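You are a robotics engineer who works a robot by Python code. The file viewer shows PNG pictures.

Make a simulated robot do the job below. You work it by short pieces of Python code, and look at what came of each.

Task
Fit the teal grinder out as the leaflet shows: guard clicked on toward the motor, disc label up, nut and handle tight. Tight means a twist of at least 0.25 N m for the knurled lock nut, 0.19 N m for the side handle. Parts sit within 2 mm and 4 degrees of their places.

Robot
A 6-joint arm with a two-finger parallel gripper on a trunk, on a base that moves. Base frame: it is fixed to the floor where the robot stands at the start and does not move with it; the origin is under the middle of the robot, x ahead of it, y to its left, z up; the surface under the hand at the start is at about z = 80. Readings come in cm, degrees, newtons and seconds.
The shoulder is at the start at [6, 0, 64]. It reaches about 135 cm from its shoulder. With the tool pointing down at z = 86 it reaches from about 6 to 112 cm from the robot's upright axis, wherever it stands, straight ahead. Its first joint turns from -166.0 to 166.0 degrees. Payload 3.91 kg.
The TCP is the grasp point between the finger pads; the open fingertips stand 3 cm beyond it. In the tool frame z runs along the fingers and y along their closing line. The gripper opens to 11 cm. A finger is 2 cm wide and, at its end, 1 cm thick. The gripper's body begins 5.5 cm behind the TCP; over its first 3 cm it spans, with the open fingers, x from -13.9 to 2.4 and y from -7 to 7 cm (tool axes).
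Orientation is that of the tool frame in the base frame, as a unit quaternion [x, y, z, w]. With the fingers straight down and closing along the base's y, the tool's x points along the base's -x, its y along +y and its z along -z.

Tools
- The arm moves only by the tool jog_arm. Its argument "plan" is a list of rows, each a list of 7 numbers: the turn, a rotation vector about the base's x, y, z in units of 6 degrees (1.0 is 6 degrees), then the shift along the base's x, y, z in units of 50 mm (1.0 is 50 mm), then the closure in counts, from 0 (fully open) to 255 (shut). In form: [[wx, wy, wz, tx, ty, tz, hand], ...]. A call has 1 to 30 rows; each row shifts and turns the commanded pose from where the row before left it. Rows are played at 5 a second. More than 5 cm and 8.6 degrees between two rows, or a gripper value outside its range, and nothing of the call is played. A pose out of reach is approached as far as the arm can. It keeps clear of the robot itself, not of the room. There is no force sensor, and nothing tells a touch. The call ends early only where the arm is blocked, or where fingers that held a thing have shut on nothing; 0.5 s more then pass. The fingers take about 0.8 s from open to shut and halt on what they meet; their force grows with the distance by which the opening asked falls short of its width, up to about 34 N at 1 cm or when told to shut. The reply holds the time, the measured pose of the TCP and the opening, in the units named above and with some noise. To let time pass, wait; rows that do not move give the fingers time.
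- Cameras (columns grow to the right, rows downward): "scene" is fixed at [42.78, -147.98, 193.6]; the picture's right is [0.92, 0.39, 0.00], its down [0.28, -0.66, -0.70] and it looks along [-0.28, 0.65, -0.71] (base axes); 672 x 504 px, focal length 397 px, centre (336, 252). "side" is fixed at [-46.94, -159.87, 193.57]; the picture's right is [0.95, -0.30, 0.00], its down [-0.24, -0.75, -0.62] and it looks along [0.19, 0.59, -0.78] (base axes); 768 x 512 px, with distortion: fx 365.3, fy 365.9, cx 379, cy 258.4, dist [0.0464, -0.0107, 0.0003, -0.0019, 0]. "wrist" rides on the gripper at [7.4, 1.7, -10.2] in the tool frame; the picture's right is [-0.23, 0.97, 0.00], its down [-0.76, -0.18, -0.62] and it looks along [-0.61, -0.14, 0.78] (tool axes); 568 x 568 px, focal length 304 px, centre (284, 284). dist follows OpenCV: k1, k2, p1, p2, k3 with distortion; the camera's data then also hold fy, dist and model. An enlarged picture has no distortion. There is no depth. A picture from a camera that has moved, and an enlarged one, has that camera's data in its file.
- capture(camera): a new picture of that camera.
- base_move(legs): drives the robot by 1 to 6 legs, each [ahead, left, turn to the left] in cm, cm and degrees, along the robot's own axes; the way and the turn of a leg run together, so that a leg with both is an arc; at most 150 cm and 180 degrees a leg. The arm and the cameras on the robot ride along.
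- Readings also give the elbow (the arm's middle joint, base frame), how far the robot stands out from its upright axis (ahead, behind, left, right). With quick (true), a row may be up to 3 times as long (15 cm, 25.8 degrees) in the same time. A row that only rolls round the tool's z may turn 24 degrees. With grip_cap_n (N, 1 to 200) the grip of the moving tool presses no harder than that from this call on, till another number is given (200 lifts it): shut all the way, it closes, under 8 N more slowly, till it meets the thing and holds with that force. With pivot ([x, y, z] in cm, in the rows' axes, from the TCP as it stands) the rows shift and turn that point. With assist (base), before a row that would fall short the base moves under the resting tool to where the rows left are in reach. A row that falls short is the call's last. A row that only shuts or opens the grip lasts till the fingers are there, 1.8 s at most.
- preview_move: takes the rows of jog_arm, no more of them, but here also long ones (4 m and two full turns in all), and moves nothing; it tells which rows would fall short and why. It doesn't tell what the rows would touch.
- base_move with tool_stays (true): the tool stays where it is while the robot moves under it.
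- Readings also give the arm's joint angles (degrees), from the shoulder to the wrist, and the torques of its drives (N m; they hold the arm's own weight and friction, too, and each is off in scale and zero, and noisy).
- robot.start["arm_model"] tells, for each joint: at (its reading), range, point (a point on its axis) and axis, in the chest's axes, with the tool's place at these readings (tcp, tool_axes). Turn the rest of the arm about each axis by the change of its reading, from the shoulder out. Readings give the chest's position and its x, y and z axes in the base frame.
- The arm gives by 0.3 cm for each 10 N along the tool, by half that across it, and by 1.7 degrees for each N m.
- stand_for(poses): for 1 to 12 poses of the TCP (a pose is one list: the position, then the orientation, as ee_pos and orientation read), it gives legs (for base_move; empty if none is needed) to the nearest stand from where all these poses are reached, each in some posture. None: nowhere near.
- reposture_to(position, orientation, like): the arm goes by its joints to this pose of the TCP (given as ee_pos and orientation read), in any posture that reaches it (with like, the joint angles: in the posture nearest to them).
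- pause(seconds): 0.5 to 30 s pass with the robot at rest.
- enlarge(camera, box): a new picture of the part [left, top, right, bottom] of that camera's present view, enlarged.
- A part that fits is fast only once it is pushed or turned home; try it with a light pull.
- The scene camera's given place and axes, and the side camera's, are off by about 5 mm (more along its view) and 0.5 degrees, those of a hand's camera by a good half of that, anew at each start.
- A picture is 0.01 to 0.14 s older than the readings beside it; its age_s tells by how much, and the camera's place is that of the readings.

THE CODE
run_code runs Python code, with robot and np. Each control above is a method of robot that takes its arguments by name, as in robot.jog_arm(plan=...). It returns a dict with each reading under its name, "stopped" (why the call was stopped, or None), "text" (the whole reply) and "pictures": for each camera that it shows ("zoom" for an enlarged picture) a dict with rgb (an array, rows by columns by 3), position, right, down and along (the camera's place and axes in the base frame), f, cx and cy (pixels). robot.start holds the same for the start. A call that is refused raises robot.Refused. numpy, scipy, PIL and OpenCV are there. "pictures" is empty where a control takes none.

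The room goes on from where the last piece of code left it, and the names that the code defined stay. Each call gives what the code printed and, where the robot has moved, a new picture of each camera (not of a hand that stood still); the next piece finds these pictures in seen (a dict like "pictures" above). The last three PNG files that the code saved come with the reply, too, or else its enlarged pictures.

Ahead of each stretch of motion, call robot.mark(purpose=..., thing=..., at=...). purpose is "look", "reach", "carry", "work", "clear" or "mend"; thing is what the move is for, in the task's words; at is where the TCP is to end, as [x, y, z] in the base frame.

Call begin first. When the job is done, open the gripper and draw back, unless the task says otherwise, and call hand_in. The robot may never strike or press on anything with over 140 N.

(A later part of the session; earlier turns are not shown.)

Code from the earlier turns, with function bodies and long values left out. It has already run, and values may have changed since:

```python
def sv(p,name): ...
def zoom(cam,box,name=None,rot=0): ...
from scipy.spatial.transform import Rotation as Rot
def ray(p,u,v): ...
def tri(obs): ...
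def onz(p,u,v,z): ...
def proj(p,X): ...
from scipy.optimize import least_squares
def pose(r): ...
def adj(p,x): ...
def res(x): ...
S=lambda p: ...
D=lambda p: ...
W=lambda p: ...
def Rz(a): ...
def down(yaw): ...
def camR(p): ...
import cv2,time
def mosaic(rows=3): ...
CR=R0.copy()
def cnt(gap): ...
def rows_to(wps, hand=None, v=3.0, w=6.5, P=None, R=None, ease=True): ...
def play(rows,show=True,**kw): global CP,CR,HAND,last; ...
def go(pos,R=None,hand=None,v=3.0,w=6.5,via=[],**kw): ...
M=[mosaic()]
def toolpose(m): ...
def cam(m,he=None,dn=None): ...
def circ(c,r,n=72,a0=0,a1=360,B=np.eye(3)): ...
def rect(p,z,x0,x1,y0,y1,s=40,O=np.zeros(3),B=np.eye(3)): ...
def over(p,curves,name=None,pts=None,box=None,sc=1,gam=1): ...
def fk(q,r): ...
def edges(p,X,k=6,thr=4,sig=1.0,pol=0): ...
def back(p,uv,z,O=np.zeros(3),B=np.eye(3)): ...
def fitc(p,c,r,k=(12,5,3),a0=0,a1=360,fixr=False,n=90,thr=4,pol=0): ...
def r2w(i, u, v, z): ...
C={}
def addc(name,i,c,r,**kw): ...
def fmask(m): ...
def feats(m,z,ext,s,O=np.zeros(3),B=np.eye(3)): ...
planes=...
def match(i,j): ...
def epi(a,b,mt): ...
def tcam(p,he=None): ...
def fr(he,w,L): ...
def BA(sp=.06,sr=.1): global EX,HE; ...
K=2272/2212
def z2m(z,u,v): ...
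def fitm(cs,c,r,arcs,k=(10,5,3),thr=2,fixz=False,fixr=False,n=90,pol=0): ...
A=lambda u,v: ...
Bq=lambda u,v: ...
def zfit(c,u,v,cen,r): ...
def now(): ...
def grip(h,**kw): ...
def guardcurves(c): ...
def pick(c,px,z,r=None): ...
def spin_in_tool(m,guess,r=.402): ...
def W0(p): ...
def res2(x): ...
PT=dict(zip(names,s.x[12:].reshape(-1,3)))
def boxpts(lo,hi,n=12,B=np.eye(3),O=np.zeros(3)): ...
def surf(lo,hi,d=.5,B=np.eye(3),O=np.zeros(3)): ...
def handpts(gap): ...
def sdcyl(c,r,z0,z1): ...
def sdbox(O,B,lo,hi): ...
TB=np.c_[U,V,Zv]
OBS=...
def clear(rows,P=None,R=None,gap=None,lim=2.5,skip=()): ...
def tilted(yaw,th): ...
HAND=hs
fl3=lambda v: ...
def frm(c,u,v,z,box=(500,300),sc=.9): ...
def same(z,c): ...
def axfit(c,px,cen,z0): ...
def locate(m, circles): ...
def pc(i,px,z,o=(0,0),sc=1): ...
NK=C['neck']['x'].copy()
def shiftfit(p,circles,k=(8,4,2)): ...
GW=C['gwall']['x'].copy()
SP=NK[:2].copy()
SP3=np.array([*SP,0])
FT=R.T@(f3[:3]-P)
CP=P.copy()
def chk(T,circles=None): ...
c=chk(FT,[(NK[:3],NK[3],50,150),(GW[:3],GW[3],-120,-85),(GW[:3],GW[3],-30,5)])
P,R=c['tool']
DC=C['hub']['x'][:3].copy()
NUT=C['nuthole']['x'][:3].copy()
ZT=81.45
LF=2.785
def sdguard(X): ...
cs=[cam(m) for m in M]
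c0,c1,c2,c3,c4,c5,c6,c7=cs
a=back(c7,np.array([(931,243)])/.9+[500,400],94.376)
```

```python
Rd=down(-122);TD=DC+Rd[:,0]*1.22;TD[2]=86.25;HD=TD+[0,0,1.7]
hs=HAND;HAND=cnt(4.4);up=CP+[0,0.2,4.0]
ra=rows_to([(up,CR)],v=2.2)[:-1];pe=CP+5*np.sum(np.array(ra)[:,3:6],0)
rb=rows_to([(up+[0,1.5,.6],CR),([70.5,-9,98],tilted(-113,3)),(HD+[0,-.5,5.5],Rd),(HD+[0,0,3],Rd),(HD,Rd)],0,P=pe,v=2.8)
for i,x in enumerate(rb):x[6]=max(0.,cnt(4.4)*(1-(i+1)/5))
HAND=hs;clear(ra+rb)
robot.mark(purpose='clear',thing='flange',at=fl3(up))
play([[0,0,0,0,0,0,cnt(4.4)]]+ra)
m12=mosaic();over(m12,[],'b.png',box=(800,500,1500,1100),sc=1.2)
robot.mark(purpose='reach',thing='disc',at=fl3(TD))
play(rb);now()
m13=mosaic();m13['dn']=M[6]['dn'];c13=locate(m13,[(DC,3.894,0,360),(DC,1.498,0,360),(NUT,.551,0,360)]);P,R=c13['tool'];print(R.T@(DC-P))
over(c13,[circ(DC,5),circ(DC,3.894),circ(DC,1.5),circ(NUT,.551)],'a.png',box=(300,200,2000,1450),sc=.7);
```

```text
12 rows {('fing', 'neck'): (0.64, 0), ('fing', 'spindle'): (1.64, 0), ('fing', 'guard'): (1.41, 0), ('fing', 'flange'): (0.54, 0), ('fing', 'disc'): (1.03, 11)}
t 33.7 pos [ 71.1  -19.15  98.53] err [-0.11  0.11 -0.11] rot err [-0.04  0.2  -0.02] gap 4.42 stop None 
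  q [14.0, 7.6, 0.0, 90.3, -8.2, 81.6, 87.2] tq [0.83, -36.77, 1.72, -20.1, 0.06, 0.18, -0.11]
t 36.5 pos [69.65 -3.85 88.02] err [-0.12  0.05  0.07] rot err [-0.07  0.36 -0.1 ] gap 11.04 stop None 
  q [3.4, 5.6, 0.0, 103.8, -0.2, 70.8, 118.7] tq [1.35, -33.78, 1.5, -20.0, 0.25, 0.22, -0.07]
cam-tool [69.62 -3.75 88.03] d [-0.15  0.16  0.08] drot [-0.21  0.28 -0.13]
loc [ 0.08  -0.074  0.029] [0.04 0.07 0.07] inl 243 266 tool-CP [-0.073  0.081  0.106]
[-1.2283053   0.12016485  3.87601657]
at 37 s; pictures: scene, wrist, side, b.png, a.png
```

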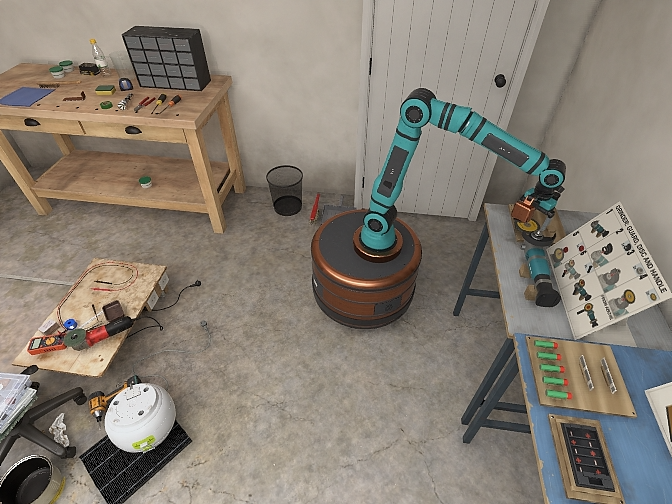

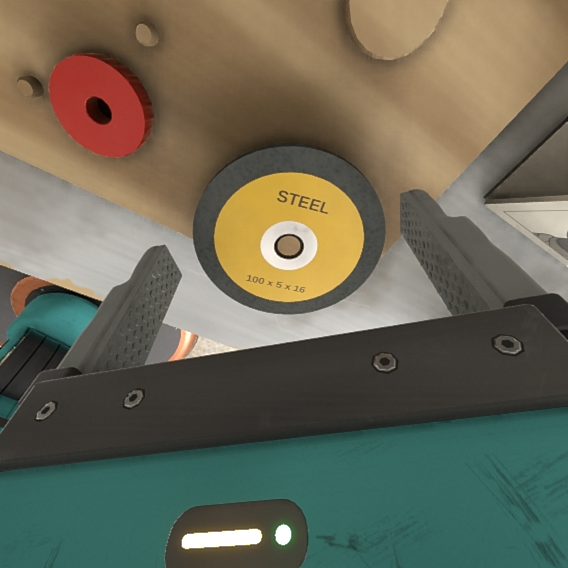

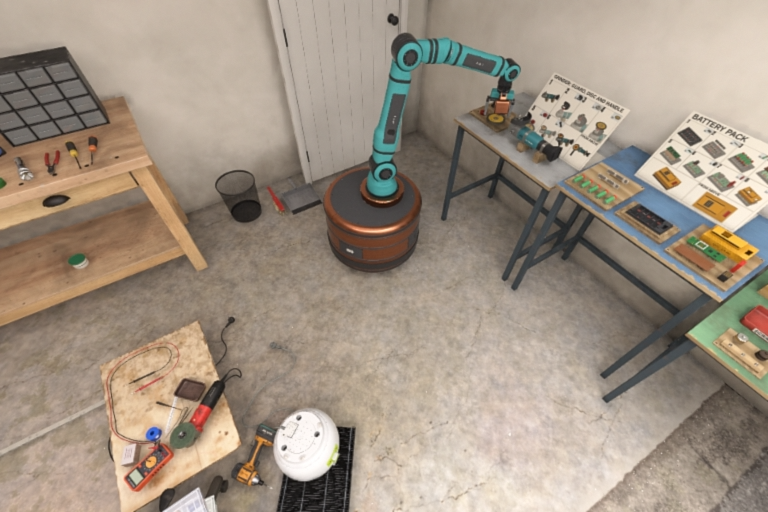

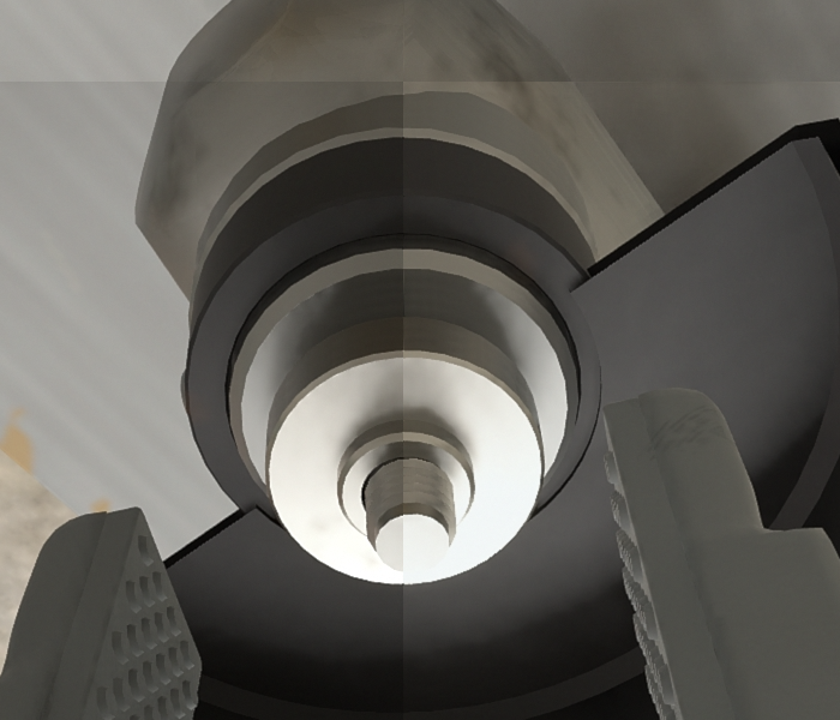

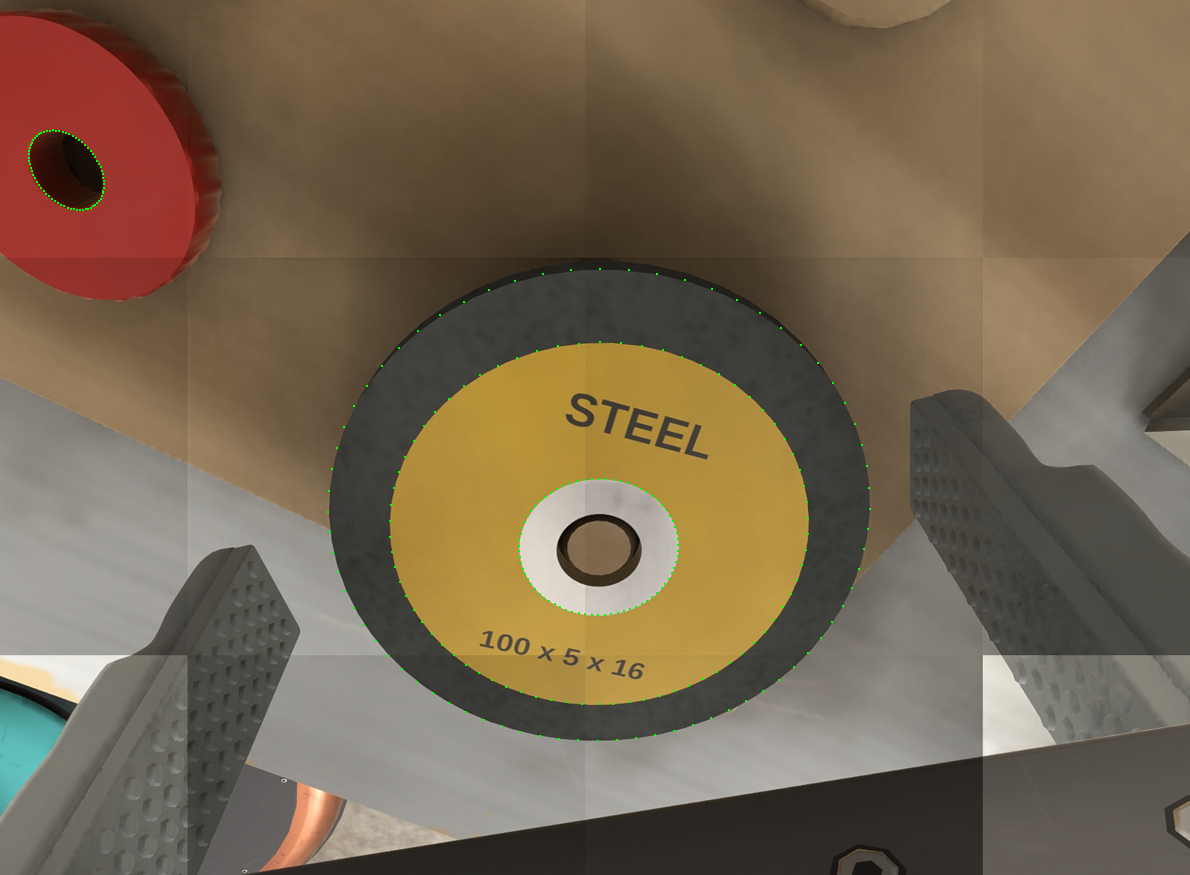

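```python
d=R@(R.T@(DC-P)-[-1.2,0,1.95])
go(CP+d,v=.8)
m14=mosaic();m14['dn']=m13['dn'];c14=locate(m14,[(DC,3.894,0,360),(DC,1.498,0,360),(NUT,.551,0,360)]);P,R=c14['tool'];e=R.T@(DC-P);print(e)
def discfit(m,guess):
    t=tcam(m);x=np.r_[guess,0,0]
    Bm=lambda x:Rot.from_rotvec([x[3],x[4],0]).as_matrix()
    for k in(20,8,3):
        E=[(r,edges(t,circ(x[:3],r,120,B=Bm(x)),k,5)) for r in(3.894,1.498)]
        s=least_squares(lambda x:np.concatenate([(np.linalg.norm(back(t,e,0,x[:3],Bm(x))[:,:2],axis=1)-r)*80 for r,e in E]),x,loss='cauchy',f_scale=k/4);x=s.x
    print('disc in tool',x[:3].round(3),'tilt',np.degrees(x[3:]).round(2),(abs(s.fun)<1).sum(),len(s.fun));return x[:3],Bm(x)
discfit(m14,e)
if abs(e[0]+1.2)<.09 and abs(e[1])<.15:
    grip(255,grip_cap_n=20);m15=mosaic();DT,DB=discfit(m15,e)
    over(tcam(m15),[circ(DT,r,B=DB) for r in(5,3.894,1.5)],'a.png',box=(300,400,2000,1450),sc=.7)
```

```text
t 37.7 pos [69.71 -4.04 86.14] err [-0.14 -0.04  0.12] rot err [-0.07  0.36 -0.1 ] gap 11.04 stop None 
  q [3.6, 6.2, 0.0, 105.2, -0.2, 68.9, 118.6] tq [0.81, -34.77, 1.72, -19.55, 0.25, 0.2, -0.1]
loc [ 0.047  0.157 -0.053] [0.03 0.07 0.07] inl 227 260 tool-CP [-0.071 -0.018  0.107]
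[-1.1175461  -0.05329306  1.95026435]
disc in tool [-1.119 -0.053  1.952] tilt [-0.24  0.29] 226 226
t 38.7 pos [69.75 -4.   86.12] err [-0.1 -0.   0.1] rot err [-0.07  0.36 -0.1 ] gap 9.81 stop None 
  q [3.6, 6.2, 0.0, 105.1, -0.1, 68.9, 118.5] tq [1.19, -35.09, 2.18, -19.28, 0.44, 0.25, -0.09]
disc in tool [-1.157  0.011  1.915] tilt [-0.41  0.05] 227 227
at 39 s; pictures: scene, wrist, side, a.png
```

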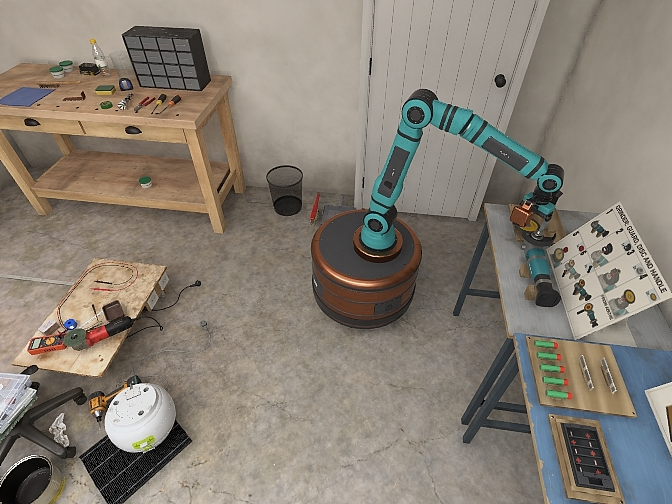

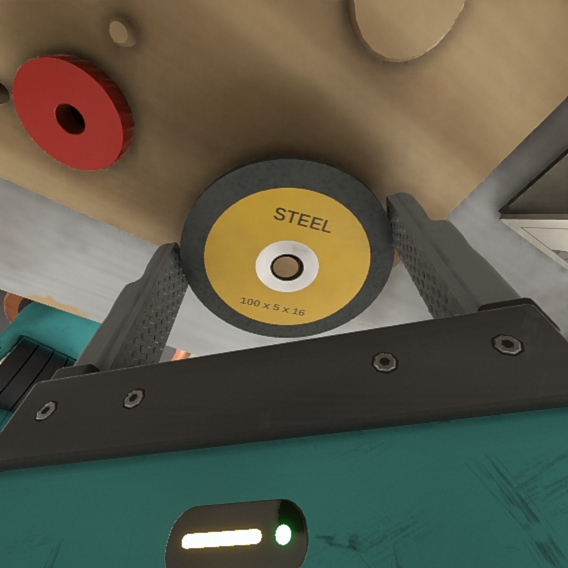

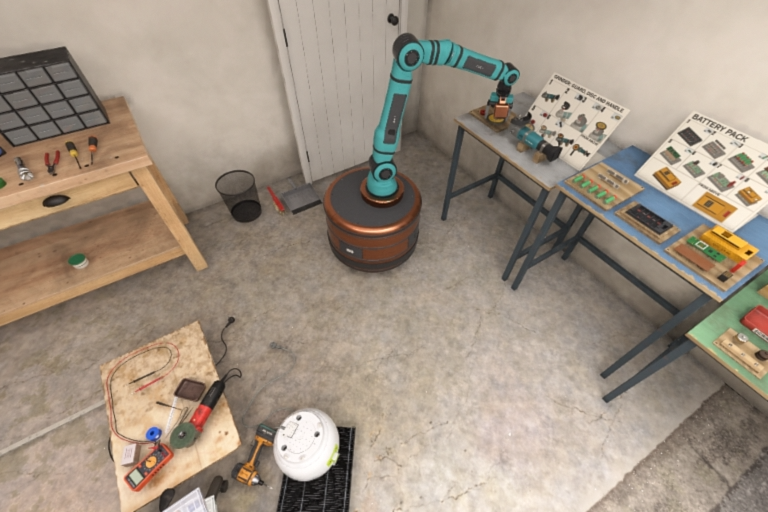

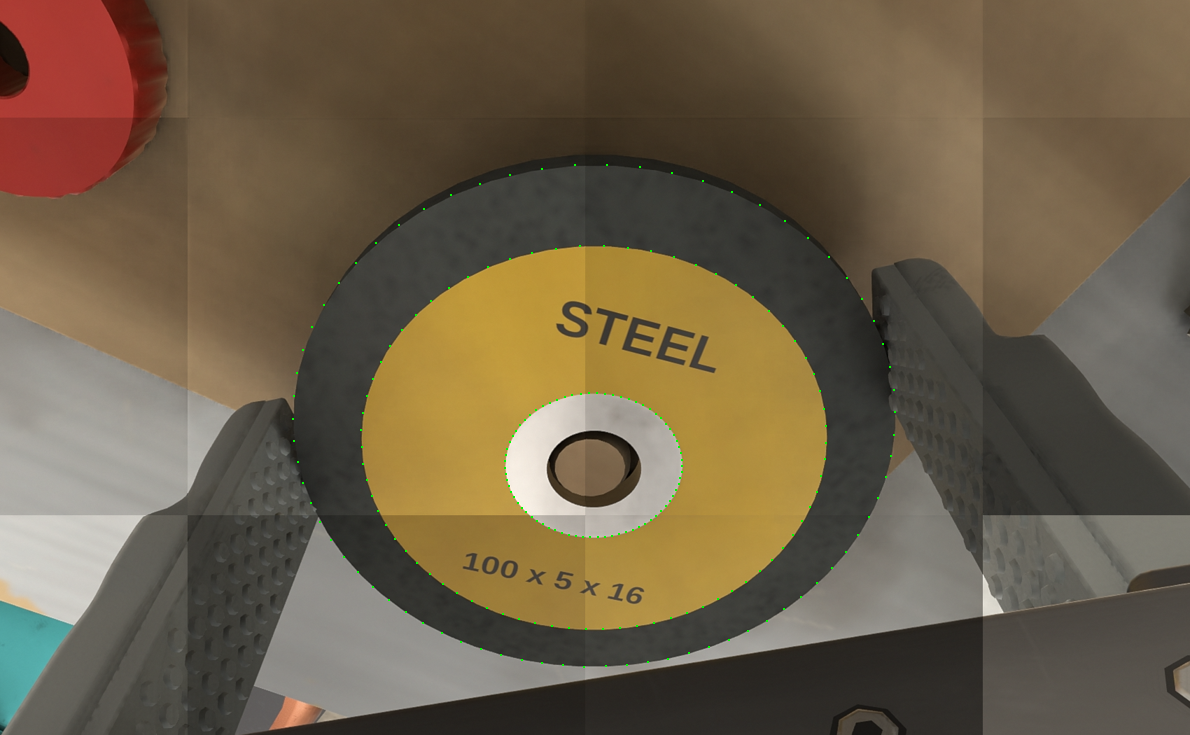

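```python
CP=CP+np.array([-.07,-.02,.05])
RQ=down(-75.7);HQ=SP3+[0,0,95.85]-RQ@DT
robot.mark(purpose='carry',thing='disc',at=fl3(HQ-[0,0,1.78]))
go(CP+[0,0,1.0],v=.5);m16=mosaic();DT2,DB2=discfit(m16,DT)
if np.linalg.norm(DT2-DT)<.06 and np.degrees(np.arccos(DB2[2,2]))<1.2:
    rb=rows_to([(CP+[0,0,6],down(-116)),([70.1,-6,97.5],down(-101)),([70.5,-13,99.2],down(-84)),(HQ+[0,.5,1.2],RQ),(HQ,RQ)],v=2.2);clear(rb,gap=9.9,skip=('disc',))
    play(rb);now();m16=mosaic();DT2,DB2=discfit(m16,DT2)
m16['dn']=M[7]['dn'];c16=cam(m16);P,R=c16['tool']
over(c16,[circ(P+R@DT2,r,B=R@DB2) for r in(5,1.5)]+[circ([*SP,94.76],.4),circ(GW[:3],GW[3])],'a.png',box=(300,400,2000,1450),sc=.7)
zoom('scene',[515,215,563,251],'b.png');zoom('side',[500,108,542,136],'c.png');
```

```text
t 39.9 pos [69.83 -3.91 86.97] err [ 0.05  0.11 -0.1 ] rot err [-0.01  0.26 -0.1 ] gap 9.81 stop None 
  q [3.6, 6.0, 0.0, 104.4, -0.1, 69.9, 118.5] tq [1.5, -34.85, 1.95, -20.39, 0.22, 0.38, -0.01]
disc in tool [-1.157  0.01   1.914] tilt [-0.41  0.06] 227 227
13 rows {('box', 'motor'): (2.44, 0), ('fing', 'guard'): (0.52, 12)}
t 42.8 pos [ 70.56 -19.42  97.63] err [-0.11 -0.1  -0.13] rot err [-0.13  0.39 -0.17] gap 9.81 stop None 
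  q [16.6, 7.5, 0.0, 91.1, -0.3, 81.4, 59.3] tq [1.81, -37.52, 1.84, -20.94, 0.28, 0.05, -0.14]
cam-tool [ 70.62 -19.5   97.9 ] d [-0.05 -0.18  0.13] drot [-0.27  0.19 -0.06]
disc in tool [-1.158  0.011  1.913] tilt [-0.41  0.07] 227 227
at 43 s; pictures: scene, wrist, side, a.png, b.png, c.png
```

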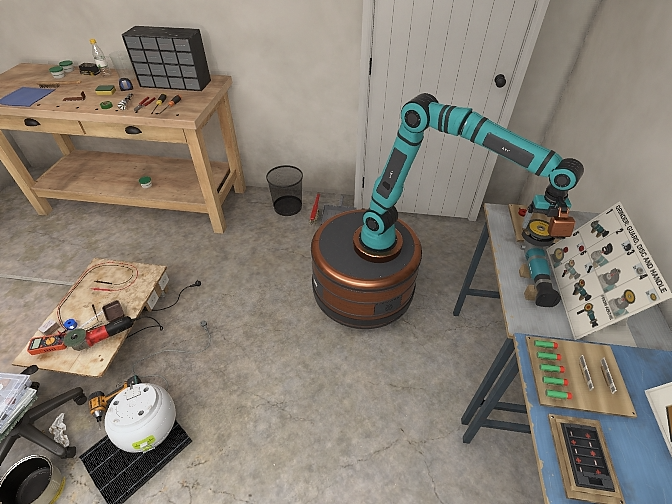

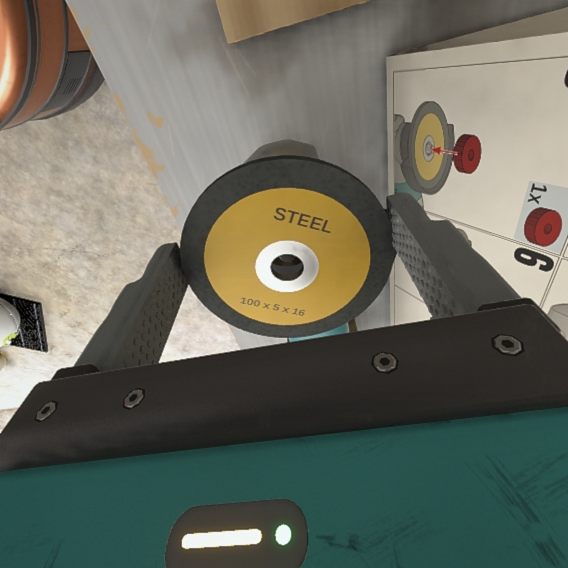

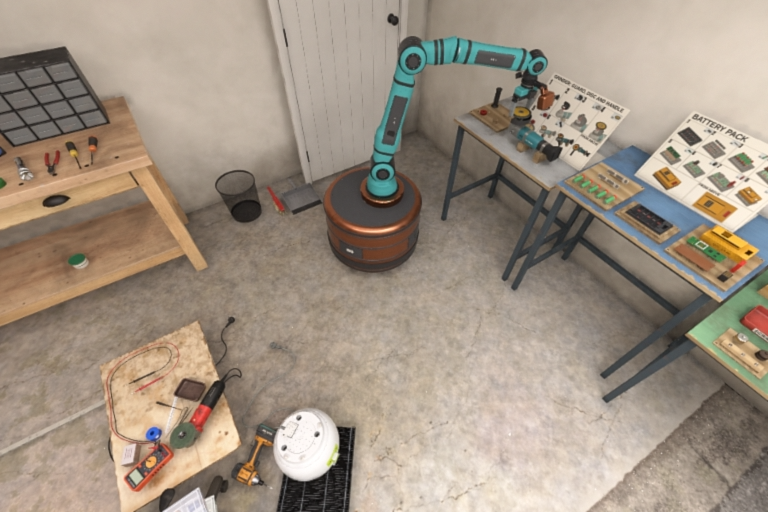

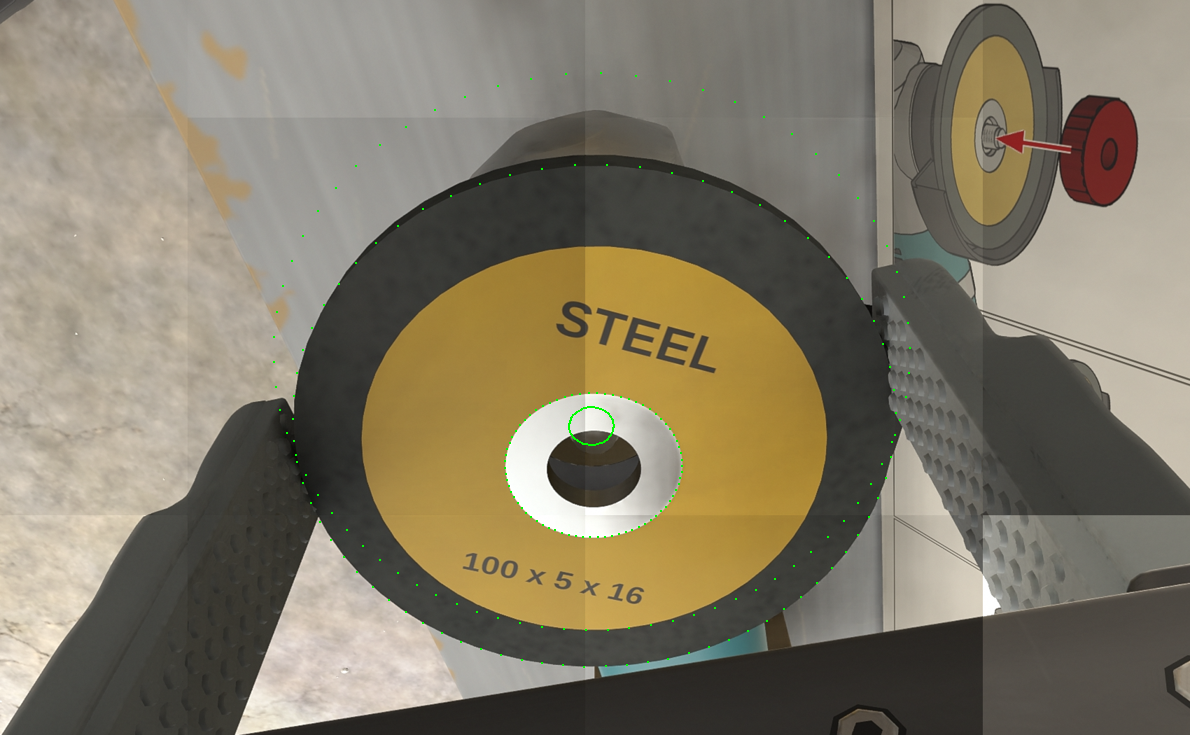

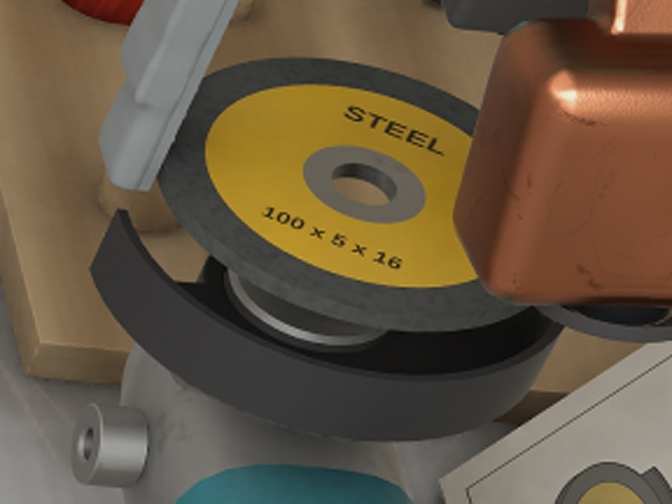

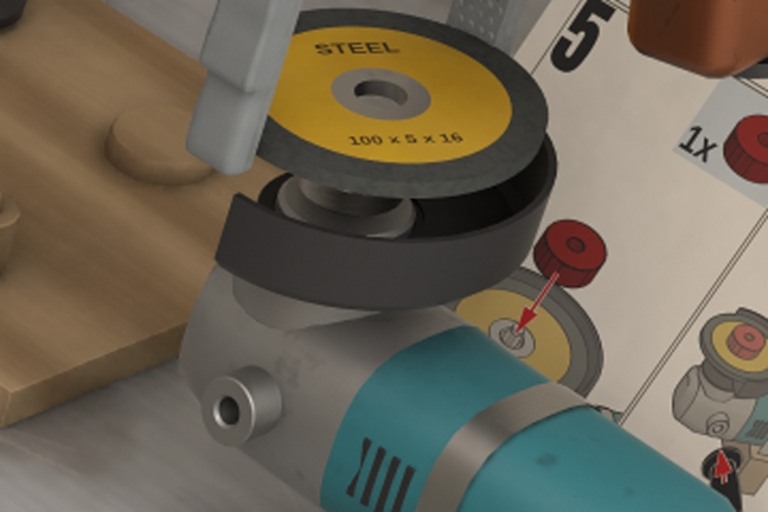

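```python
REF=[0,1,5,7]
FC={(i,k):feats(M[i],*pl[:5]) for i in REF for k,pl in enumerate(planes)}
RCAM={i:cam(M[i]) for i in REF}
def loc2(m,quiet=False):
    m['dn']=m.get('dn',np.zeros(6));mt={i:[] for i in REF}
    for k,pl in enumerate(planes):
        b=feats(m,*pl[:5])
        if len(b[0])<2:continue
        for i in REF:
            a=FC[i,k]
            if len(a[0])<2:continue
            for m1,m2 in cv2.BFMatcher().knnMatch(a[2],b[2],k=2):
                if m1.distance<.7*m2.distance and np.linalg.norm(a[0][m1.queryIdx]-b[0][m1.trainIdx])<pl[5]:mt[i].append(np.r_[a[1][m1.queryIdx],b[1][m1.trainIdx]])
    mt={i:np.array(v) for i,v in mt.items() if v};dn=m['dn']
    for sg in(8,2,.5):
        def f(d):
            c=cam(m,dn=d);e=np.concatenate([epi(RCAM[i],c,v) for i,v in mt.items()])/sg
            return np.r_[np.sign(e)*np.sqrt(np.log1p(e**2)),d[:3]/.15,d[3:]/np.radians(.2)]
        s=least_squares(f,dn,x_scale=[1,1,1,.05,.05,.05]);dn=s.x
    m['dn']=dn;c=cam(m);sd=np.sqrt(np.diag(np.linalg.inv(s.jac.T@s.jac)))
    print('loc2',dn[:3].round(3),np.degrees(dn[3:]).round(2),'sd',sd[:3].round(3),'inl',(abs(s.fun)<1).sum(),len(s.fun),'tool-CP',(c['tool'][0]-CP).round(3),'rot',np.degrees(Rot.from_matrix(c['tool'][1]@CR.T).as_rotvec()).round(2));return c
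c16=loc2(m16);P,R=c16['tool'];dw=P+R@DT2;print('disc off',(dw-SP3).round(3),'normal',(R@DB2[:,2]).round(4))
m12['dn']=M[7]['dn'];c12=loc2(m12)
ff=fitm([c12],[*SP,93.57],1.55,[(0,360)],k=(8,4,2),fixz=True);fb=fitm([c12],[*SP,93.89],.72,[(-20,190)],k=(5,3,2),fixz=True)
for sy in(1,-1):print('finger edge',((P+R@[-1,sy*5.5,3]-SP3)@TB).round(2))
sa=S(zoom('scene',[515,215,563,251]));sb=D(zoom('side',[500,108,542,136]))
sa['cx']+=.14;sa['cy']+=1.38;sb['cx']-=.88;sb['cy']+=2.37
for p in(sa,sb):
    q=shiftfit(p,[(dw,1.498,0,360),(dw,3.894,120,330)]);print(q['cx']-p['cx'],q['cy']-p['cy'])
over(c16,[circ(P+R@DT2,r,B=R@DB2) for r in(.8,1.5)]+[circ([*SP,94.76],.4),circ(ff[:3],ff[3])],'a.png',box=(1000,900,1300,1200),sc=3,gam=.5);
```

```text
loc2 [ 0.037  0.237 -0.076] [ 0.09  0.08 -0.02] sd [0.009 0.007 0.008] inl 638 718 tool-CP [-0.013  0.06   0.054] rot [-0.18  0.27 -0.08]
disc off [-2.4000e-02  5.3000e-02  9.5908e+01] normal [ 1.9e-03 -3.0e-04 -1.0e+00]
loc2 [ 0.054  0.135 -0.031] [0.14 0.21 0.12] sd [0.001 0.003 0.004] inl 1684 2181 tool-CP [0.488 0.165 0.963] rot [-8.010e+00  2.000e-02 -2.422e+01]
[ 70.915 -20.49   93.57    1.561] inl 87 87
[ 70.917 -20.533  93.89    0.758] inl 57 71
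finger edge [ 5.47  0.22 94.79]
finger edge [-5.53  0.2  94.85]
0.33019815785155515 -0.46015359913053544
-0.04834008943112167 -0.1027095702056613
at 43 s; pictures: a.png
```

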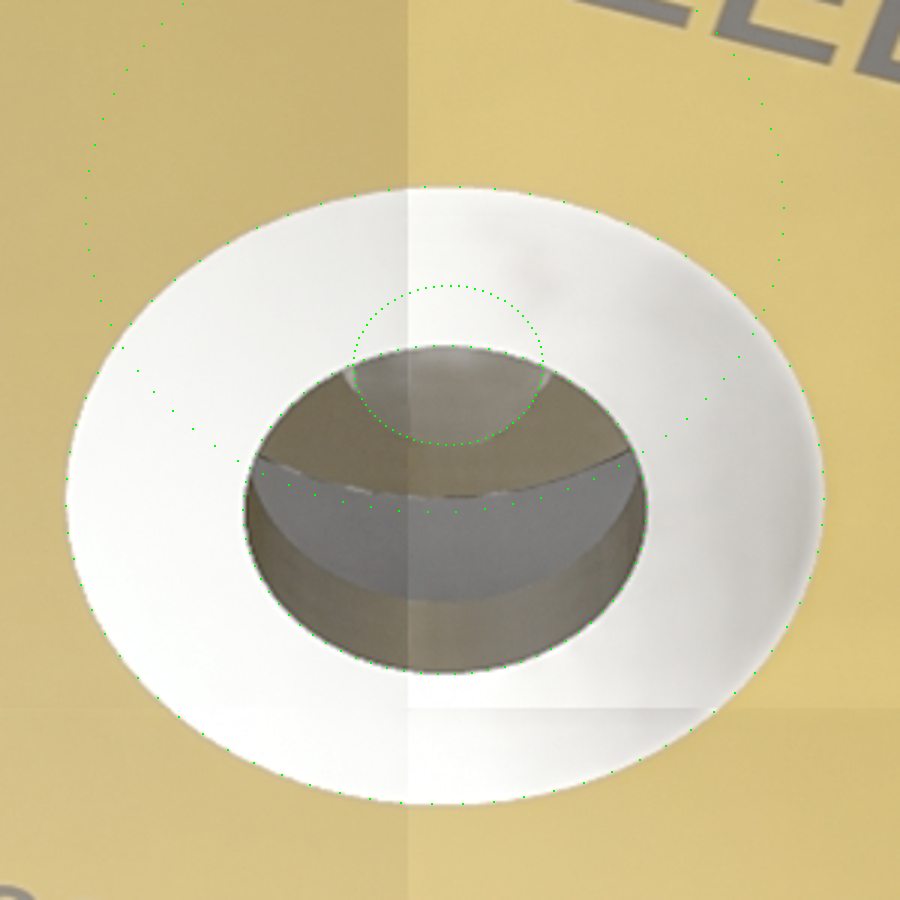

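```python
go(CP+[.015,-.035,-1.38],v=.45)
m17=mosaic();m17['dn']=m16['dn'];c17=loc2(m17);P,R=c17['tool'];DT3,DB3=discfit(m17,DT2);dw=P+R@DT3;print('disc off',(dw-SP3).round(3))
over(c17,[circ(dw,r,B=R@DB3) for r in(.8,1.5)]+[circ([*SP,94.76],.4),circ([*SP,93.83],.72)],'a.png',box=(1000,900,1300,1200),sc=3,gam=.7);
```

```text
t 44.2 pos [ 70.73 -19.31  96.45] err [0.05 0.05 0.07] rot err [-0.18  0.14 -0.24] gap 9.81 stop None 
  q [16.6, 7.7, 0.0, 92.3, -0.3, 80.0, 59.3] tq [0.27, -38.31, 2.24, -20.34, 0.2, -0.03, -0.16]
loc2 [-0.069  0.156  0.008] [-0.12  0.   -0.04] sd [0.006 0.005 0.007] inl 743 820 tool-CP [0.018 0.029 0.06 ] rot [-0.25  0.23 -0.11]
disc in tool [-1.157  0.011  1.913] tilt [-0.41  0.07] 227 227
disc off [ 2.3000e-02 -1.5000e-02  9.4536e+01]
at 44 s; pictures: scene, wrist, side, a.png
```

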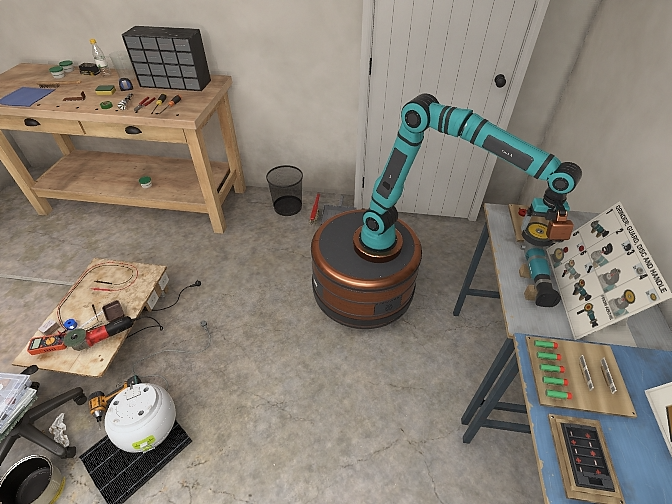

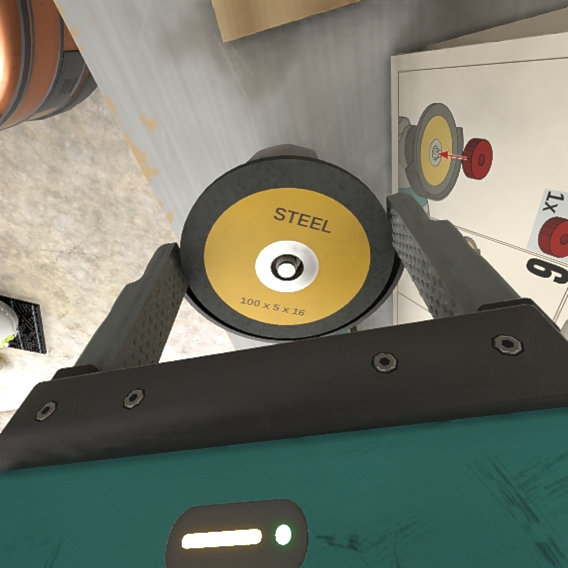

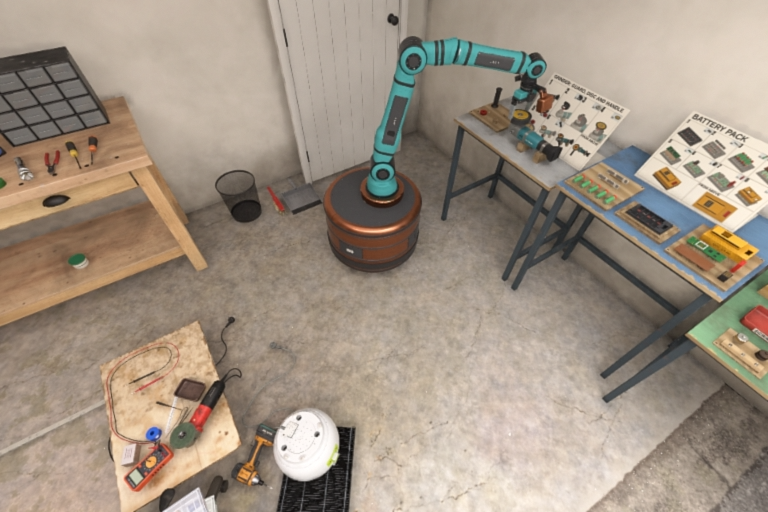

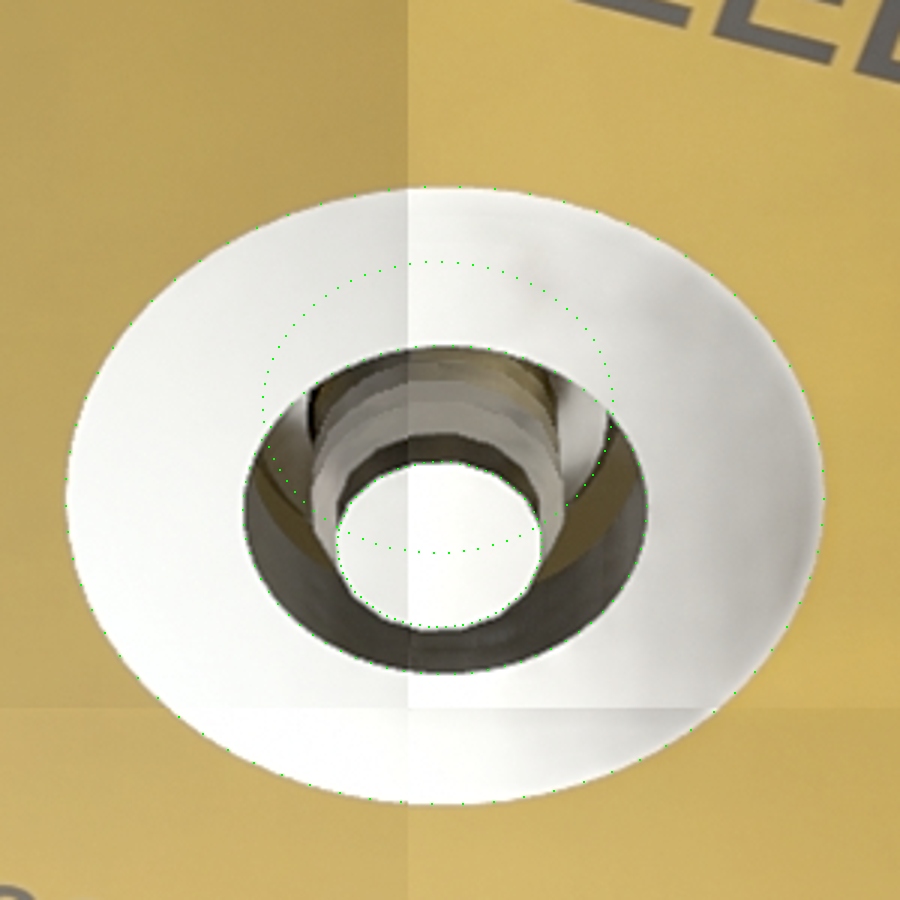

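```python
go(CP+[-.045,.005,-.66],v=.2,via=[(CP+[-.045,.005,-.1],CR)])
m18=mosaic();m18['dn']=m17['dn'];c18=loc2(m18);P,R=c18['tool'];DT3,DB3=discfit(m18,DT2);dw=P+R@DT3;print('disc off',(dw-SP3).round(3),R@DB3[:,2])
over(c18,[circ(dw,r,B=R@DB3) for r in(.8,1.5)]+[circ([*SP,94.76],.4),circ([*SP,93.83],.72)],'a.png',box=(1000,900,1300,1200),sc=3,gam=.7)
zoom('side',[500,108,542,136],'c.png');
```

```text
t 45.2 pos [ 70.61 -19.43  95.91] err [-0.03 -0.08  0.19] rot err [-0.27  0.21 -0.17] gap 9.81 stop None 
  q [16.6, 7.7, 0.0, 92.8, -0.4, 79.5, 59.3] tq [-0.21, -34.96, 1.56, -19.6, 0.4, -0.09, -0.06]
loc2 [ 0.066  0.163 -0.192] [0.06 0.03 0.1 ] sd [0.007 0.006 0.008] inl 675 796 tool-CP [-0.035 -0.009  0.25 ] rot [-0.29  0.22 -0.13]
disc in tool [-1.157  0.011  1.912] tilt [-0.41  0.08] 227 227
disc off [-7.5000e-02 -4.9000e-02  9.4067e+01] [ 0.00291195 -0.00202709 -0.99999371]
at 45 s; pictures: scene, wrist, side, a.png, c.png
```

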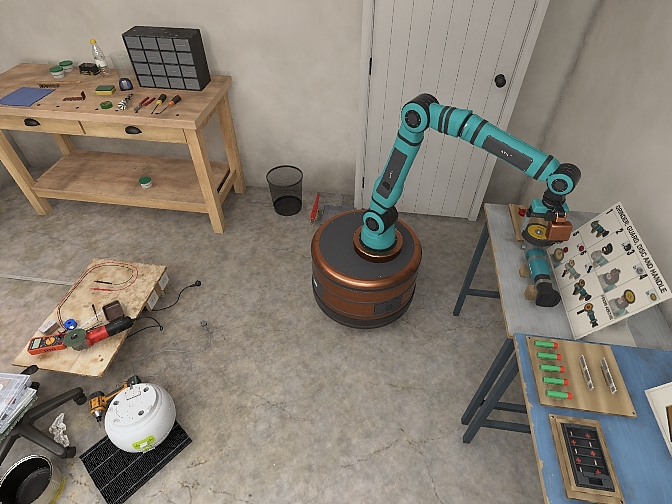

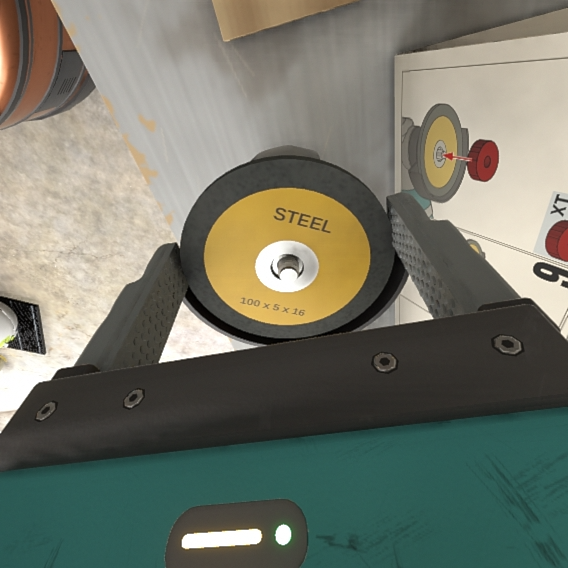

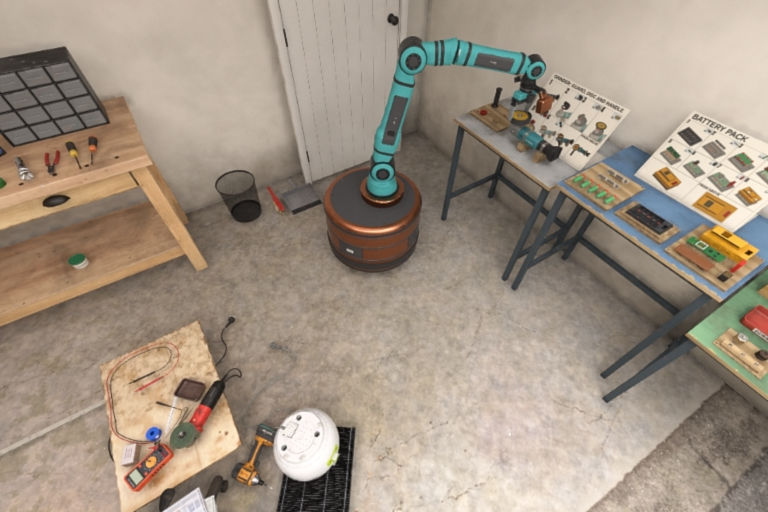

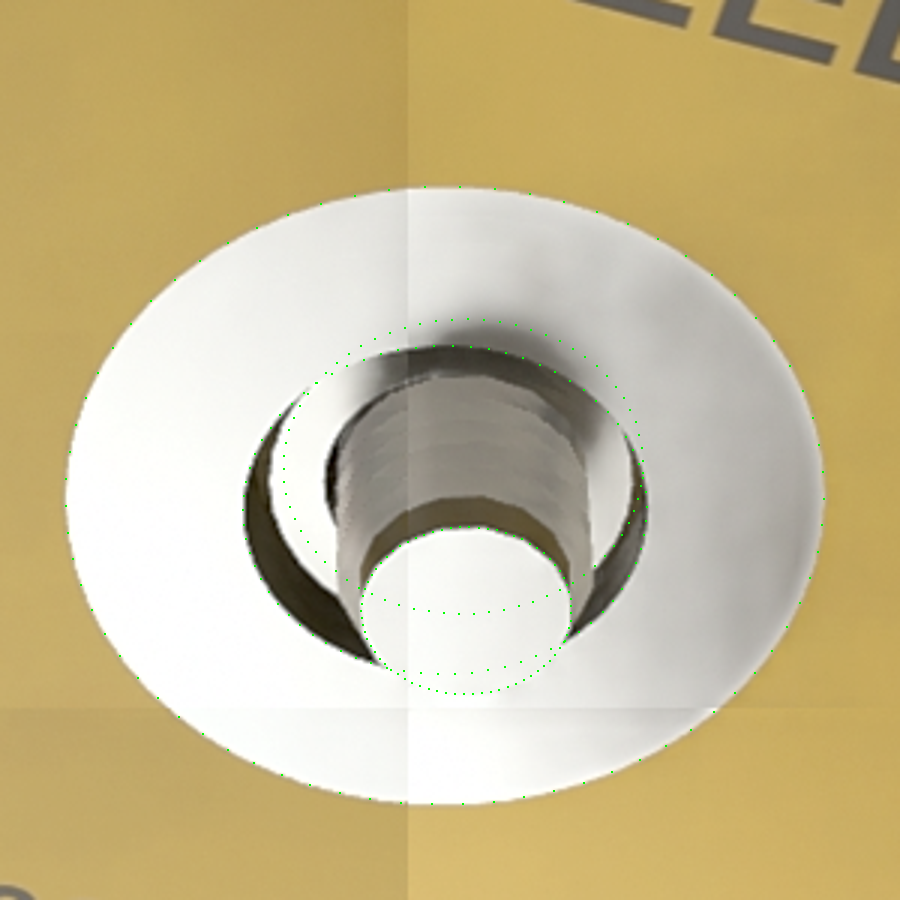

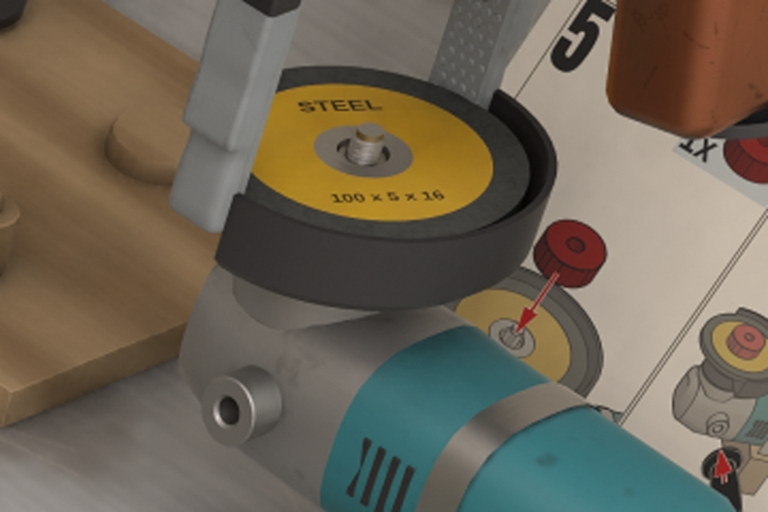

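```python
peg2=tri([(c1,1787*K,611*K),(c2,1883*K,461*K)])[0];peg1=tri([(c2,1591*K,622*K),(c6,500+488/.9,300+190/.9)])[0];print(peg1,peg2)
OBS.update(peg=sdcyl(peg1,.45,81,82.1),peg2=sdcyl(peg2,.45,81,82.1),disc=sdcyl(SP,5,93.57,94.07),post=sdcyl(DC,1.6,81,84.1))
RN=down(-20);TN=np.array([*NUT[:2],ZT+.35+LF]);HN=TN+[0,0,2.0]
hs=HAND;HAND=0;up=CP+[0,0.1,3.6]
ra=rows_to([(up,CR)],v=1.8)[:-1];pe=CP+5*np.sum(np.array(ra)[:,3:6],0)
rb=rows_to([(up+[-.1,1.5,.3],down(-73)),([69,-8,98.5],down(-52)),(HN+[.2,-1.5,6],down(-24)),(HN+[0,0,2.5],RN),(HN,RN)],cnt(5.2),P=pe,v=2.8,w=7.5)
HAND=hs;clear(ra+rb);clear([[0]*7],TN,RN,gap=5.2)
robot.mark(purpose='clear',thing='disc',at=fl3(up))
play([[0,0,0,0,0,0,0.]]+ra)
m19=mosaic();m19['dn']=m17['dn'];c19=loc2(m19);P,R=c19['tool'];t_,B_=discfit(m19,R.T@(dw-P));DW=P+R@t_;print('disc',DW,DW-SP3,R@B_[:,2])
ST=fitm([c19],[*SP,94.76],.4,[(0,360)],k=(4,2),fixz=True)
over(c19,[circ(DW,1.5),circ(ST[:3],.4)],'b.png',box=(500,300,1800,1400),sc=.7)
robot.mark(purpose='reach',thing='lock nut',at=fl3(TN))
play(rb);now()
m20=mosaic();c20=locate(m20,[(NUT,.551,0,360),(NUT,1.96,0,360)]);P,R=c20['tool'];print(R.T@(NUT-P))
over(c20,[circ(NUT,1.96),circ(NUT,.551),circ(peg1,.3),circ(peg2,.3)],'a.png',box=(500,300,1800,1400),sc=.8);
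```

```text
[71.17  5.33 82.08] [65.85  8.15 81.96]
16 rows {('fing', 'disc'): (0.46, 0), ('fing', 'guard'): (0.12, 0), ('fing', 'nut'): (1.16, 15), ('fing', 'peg2'): (2.0, 15), ('fing', 'tray'): (2.28, 15)}
1 rows {('fing', 'table'): (1.52, 0), ('fing', 'tray'): (0.27, 0), ('fing', 'nut'): (0.55, 0), ('fing', 'peg'): (2.3, 0), ('fing', 'peg2'): (1.17, 0)}
t 47.1 pos [ 70.57 -19.33  98.69] err [-0.07 -0.06 -0.03] rot err [-0.27  0.21 -0.17] gap 10.99 stop None 
  q [16.6, 7.4, 0.0, 90.2, -0.4, 82.4, 59.4] tq [0.66, -37.55, 1.67, -20.3, 0.21, 0.26, -0.12]
loc2 [ 0.073  0.01  -0.063] [-0.01  0.1   0.02] sd [0.01  0.006 0.009] inl 540 641 tool-CP [-0.028 -0.002  0.019] rot [-0.29  0.33 -0.15]
disc in tool [-1.229  0.031  4.675] tilt [-0.39  0.17] 231 231
disc [ 70.91386055 -20.47677311  94.07312762] [-5.00190896e-02 -3.77221368e-02  9.40731276e+01] [ 1.32494371e-04 -4.56859688e-04 -9.99999887e-01]
[ 70.961 -20.445  94.76    0.403] inl 73 78
t 50.8 pos [67.54  5.23 86.55] err [ 0.02 -0.06 -0.03] rot err [-0.09  0.13  0.19] gap 5.08 stop None 
  q [-5.0, 4.0, 0.0, 107.2, 0.0, 68.8, 24.9] tq [0.72, -32.37, 2.25, -20.16, 0.36, 0.11, -0.07]
cam-tool [67.57  5.28 86.75] d [ 0.05 -0.01  0.17] drot [-0.    0.15  0.07]
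loc [-0.179  0.046 -0.053] [-0.05 -0.   -0.  ] inl 127 168 tool-CP [-0.133  0.039  0.115]
[-0.14728161  0.01534316  4.03170733]
at 51 s; pictures: scene, wrist, side, b.png, a.png
```

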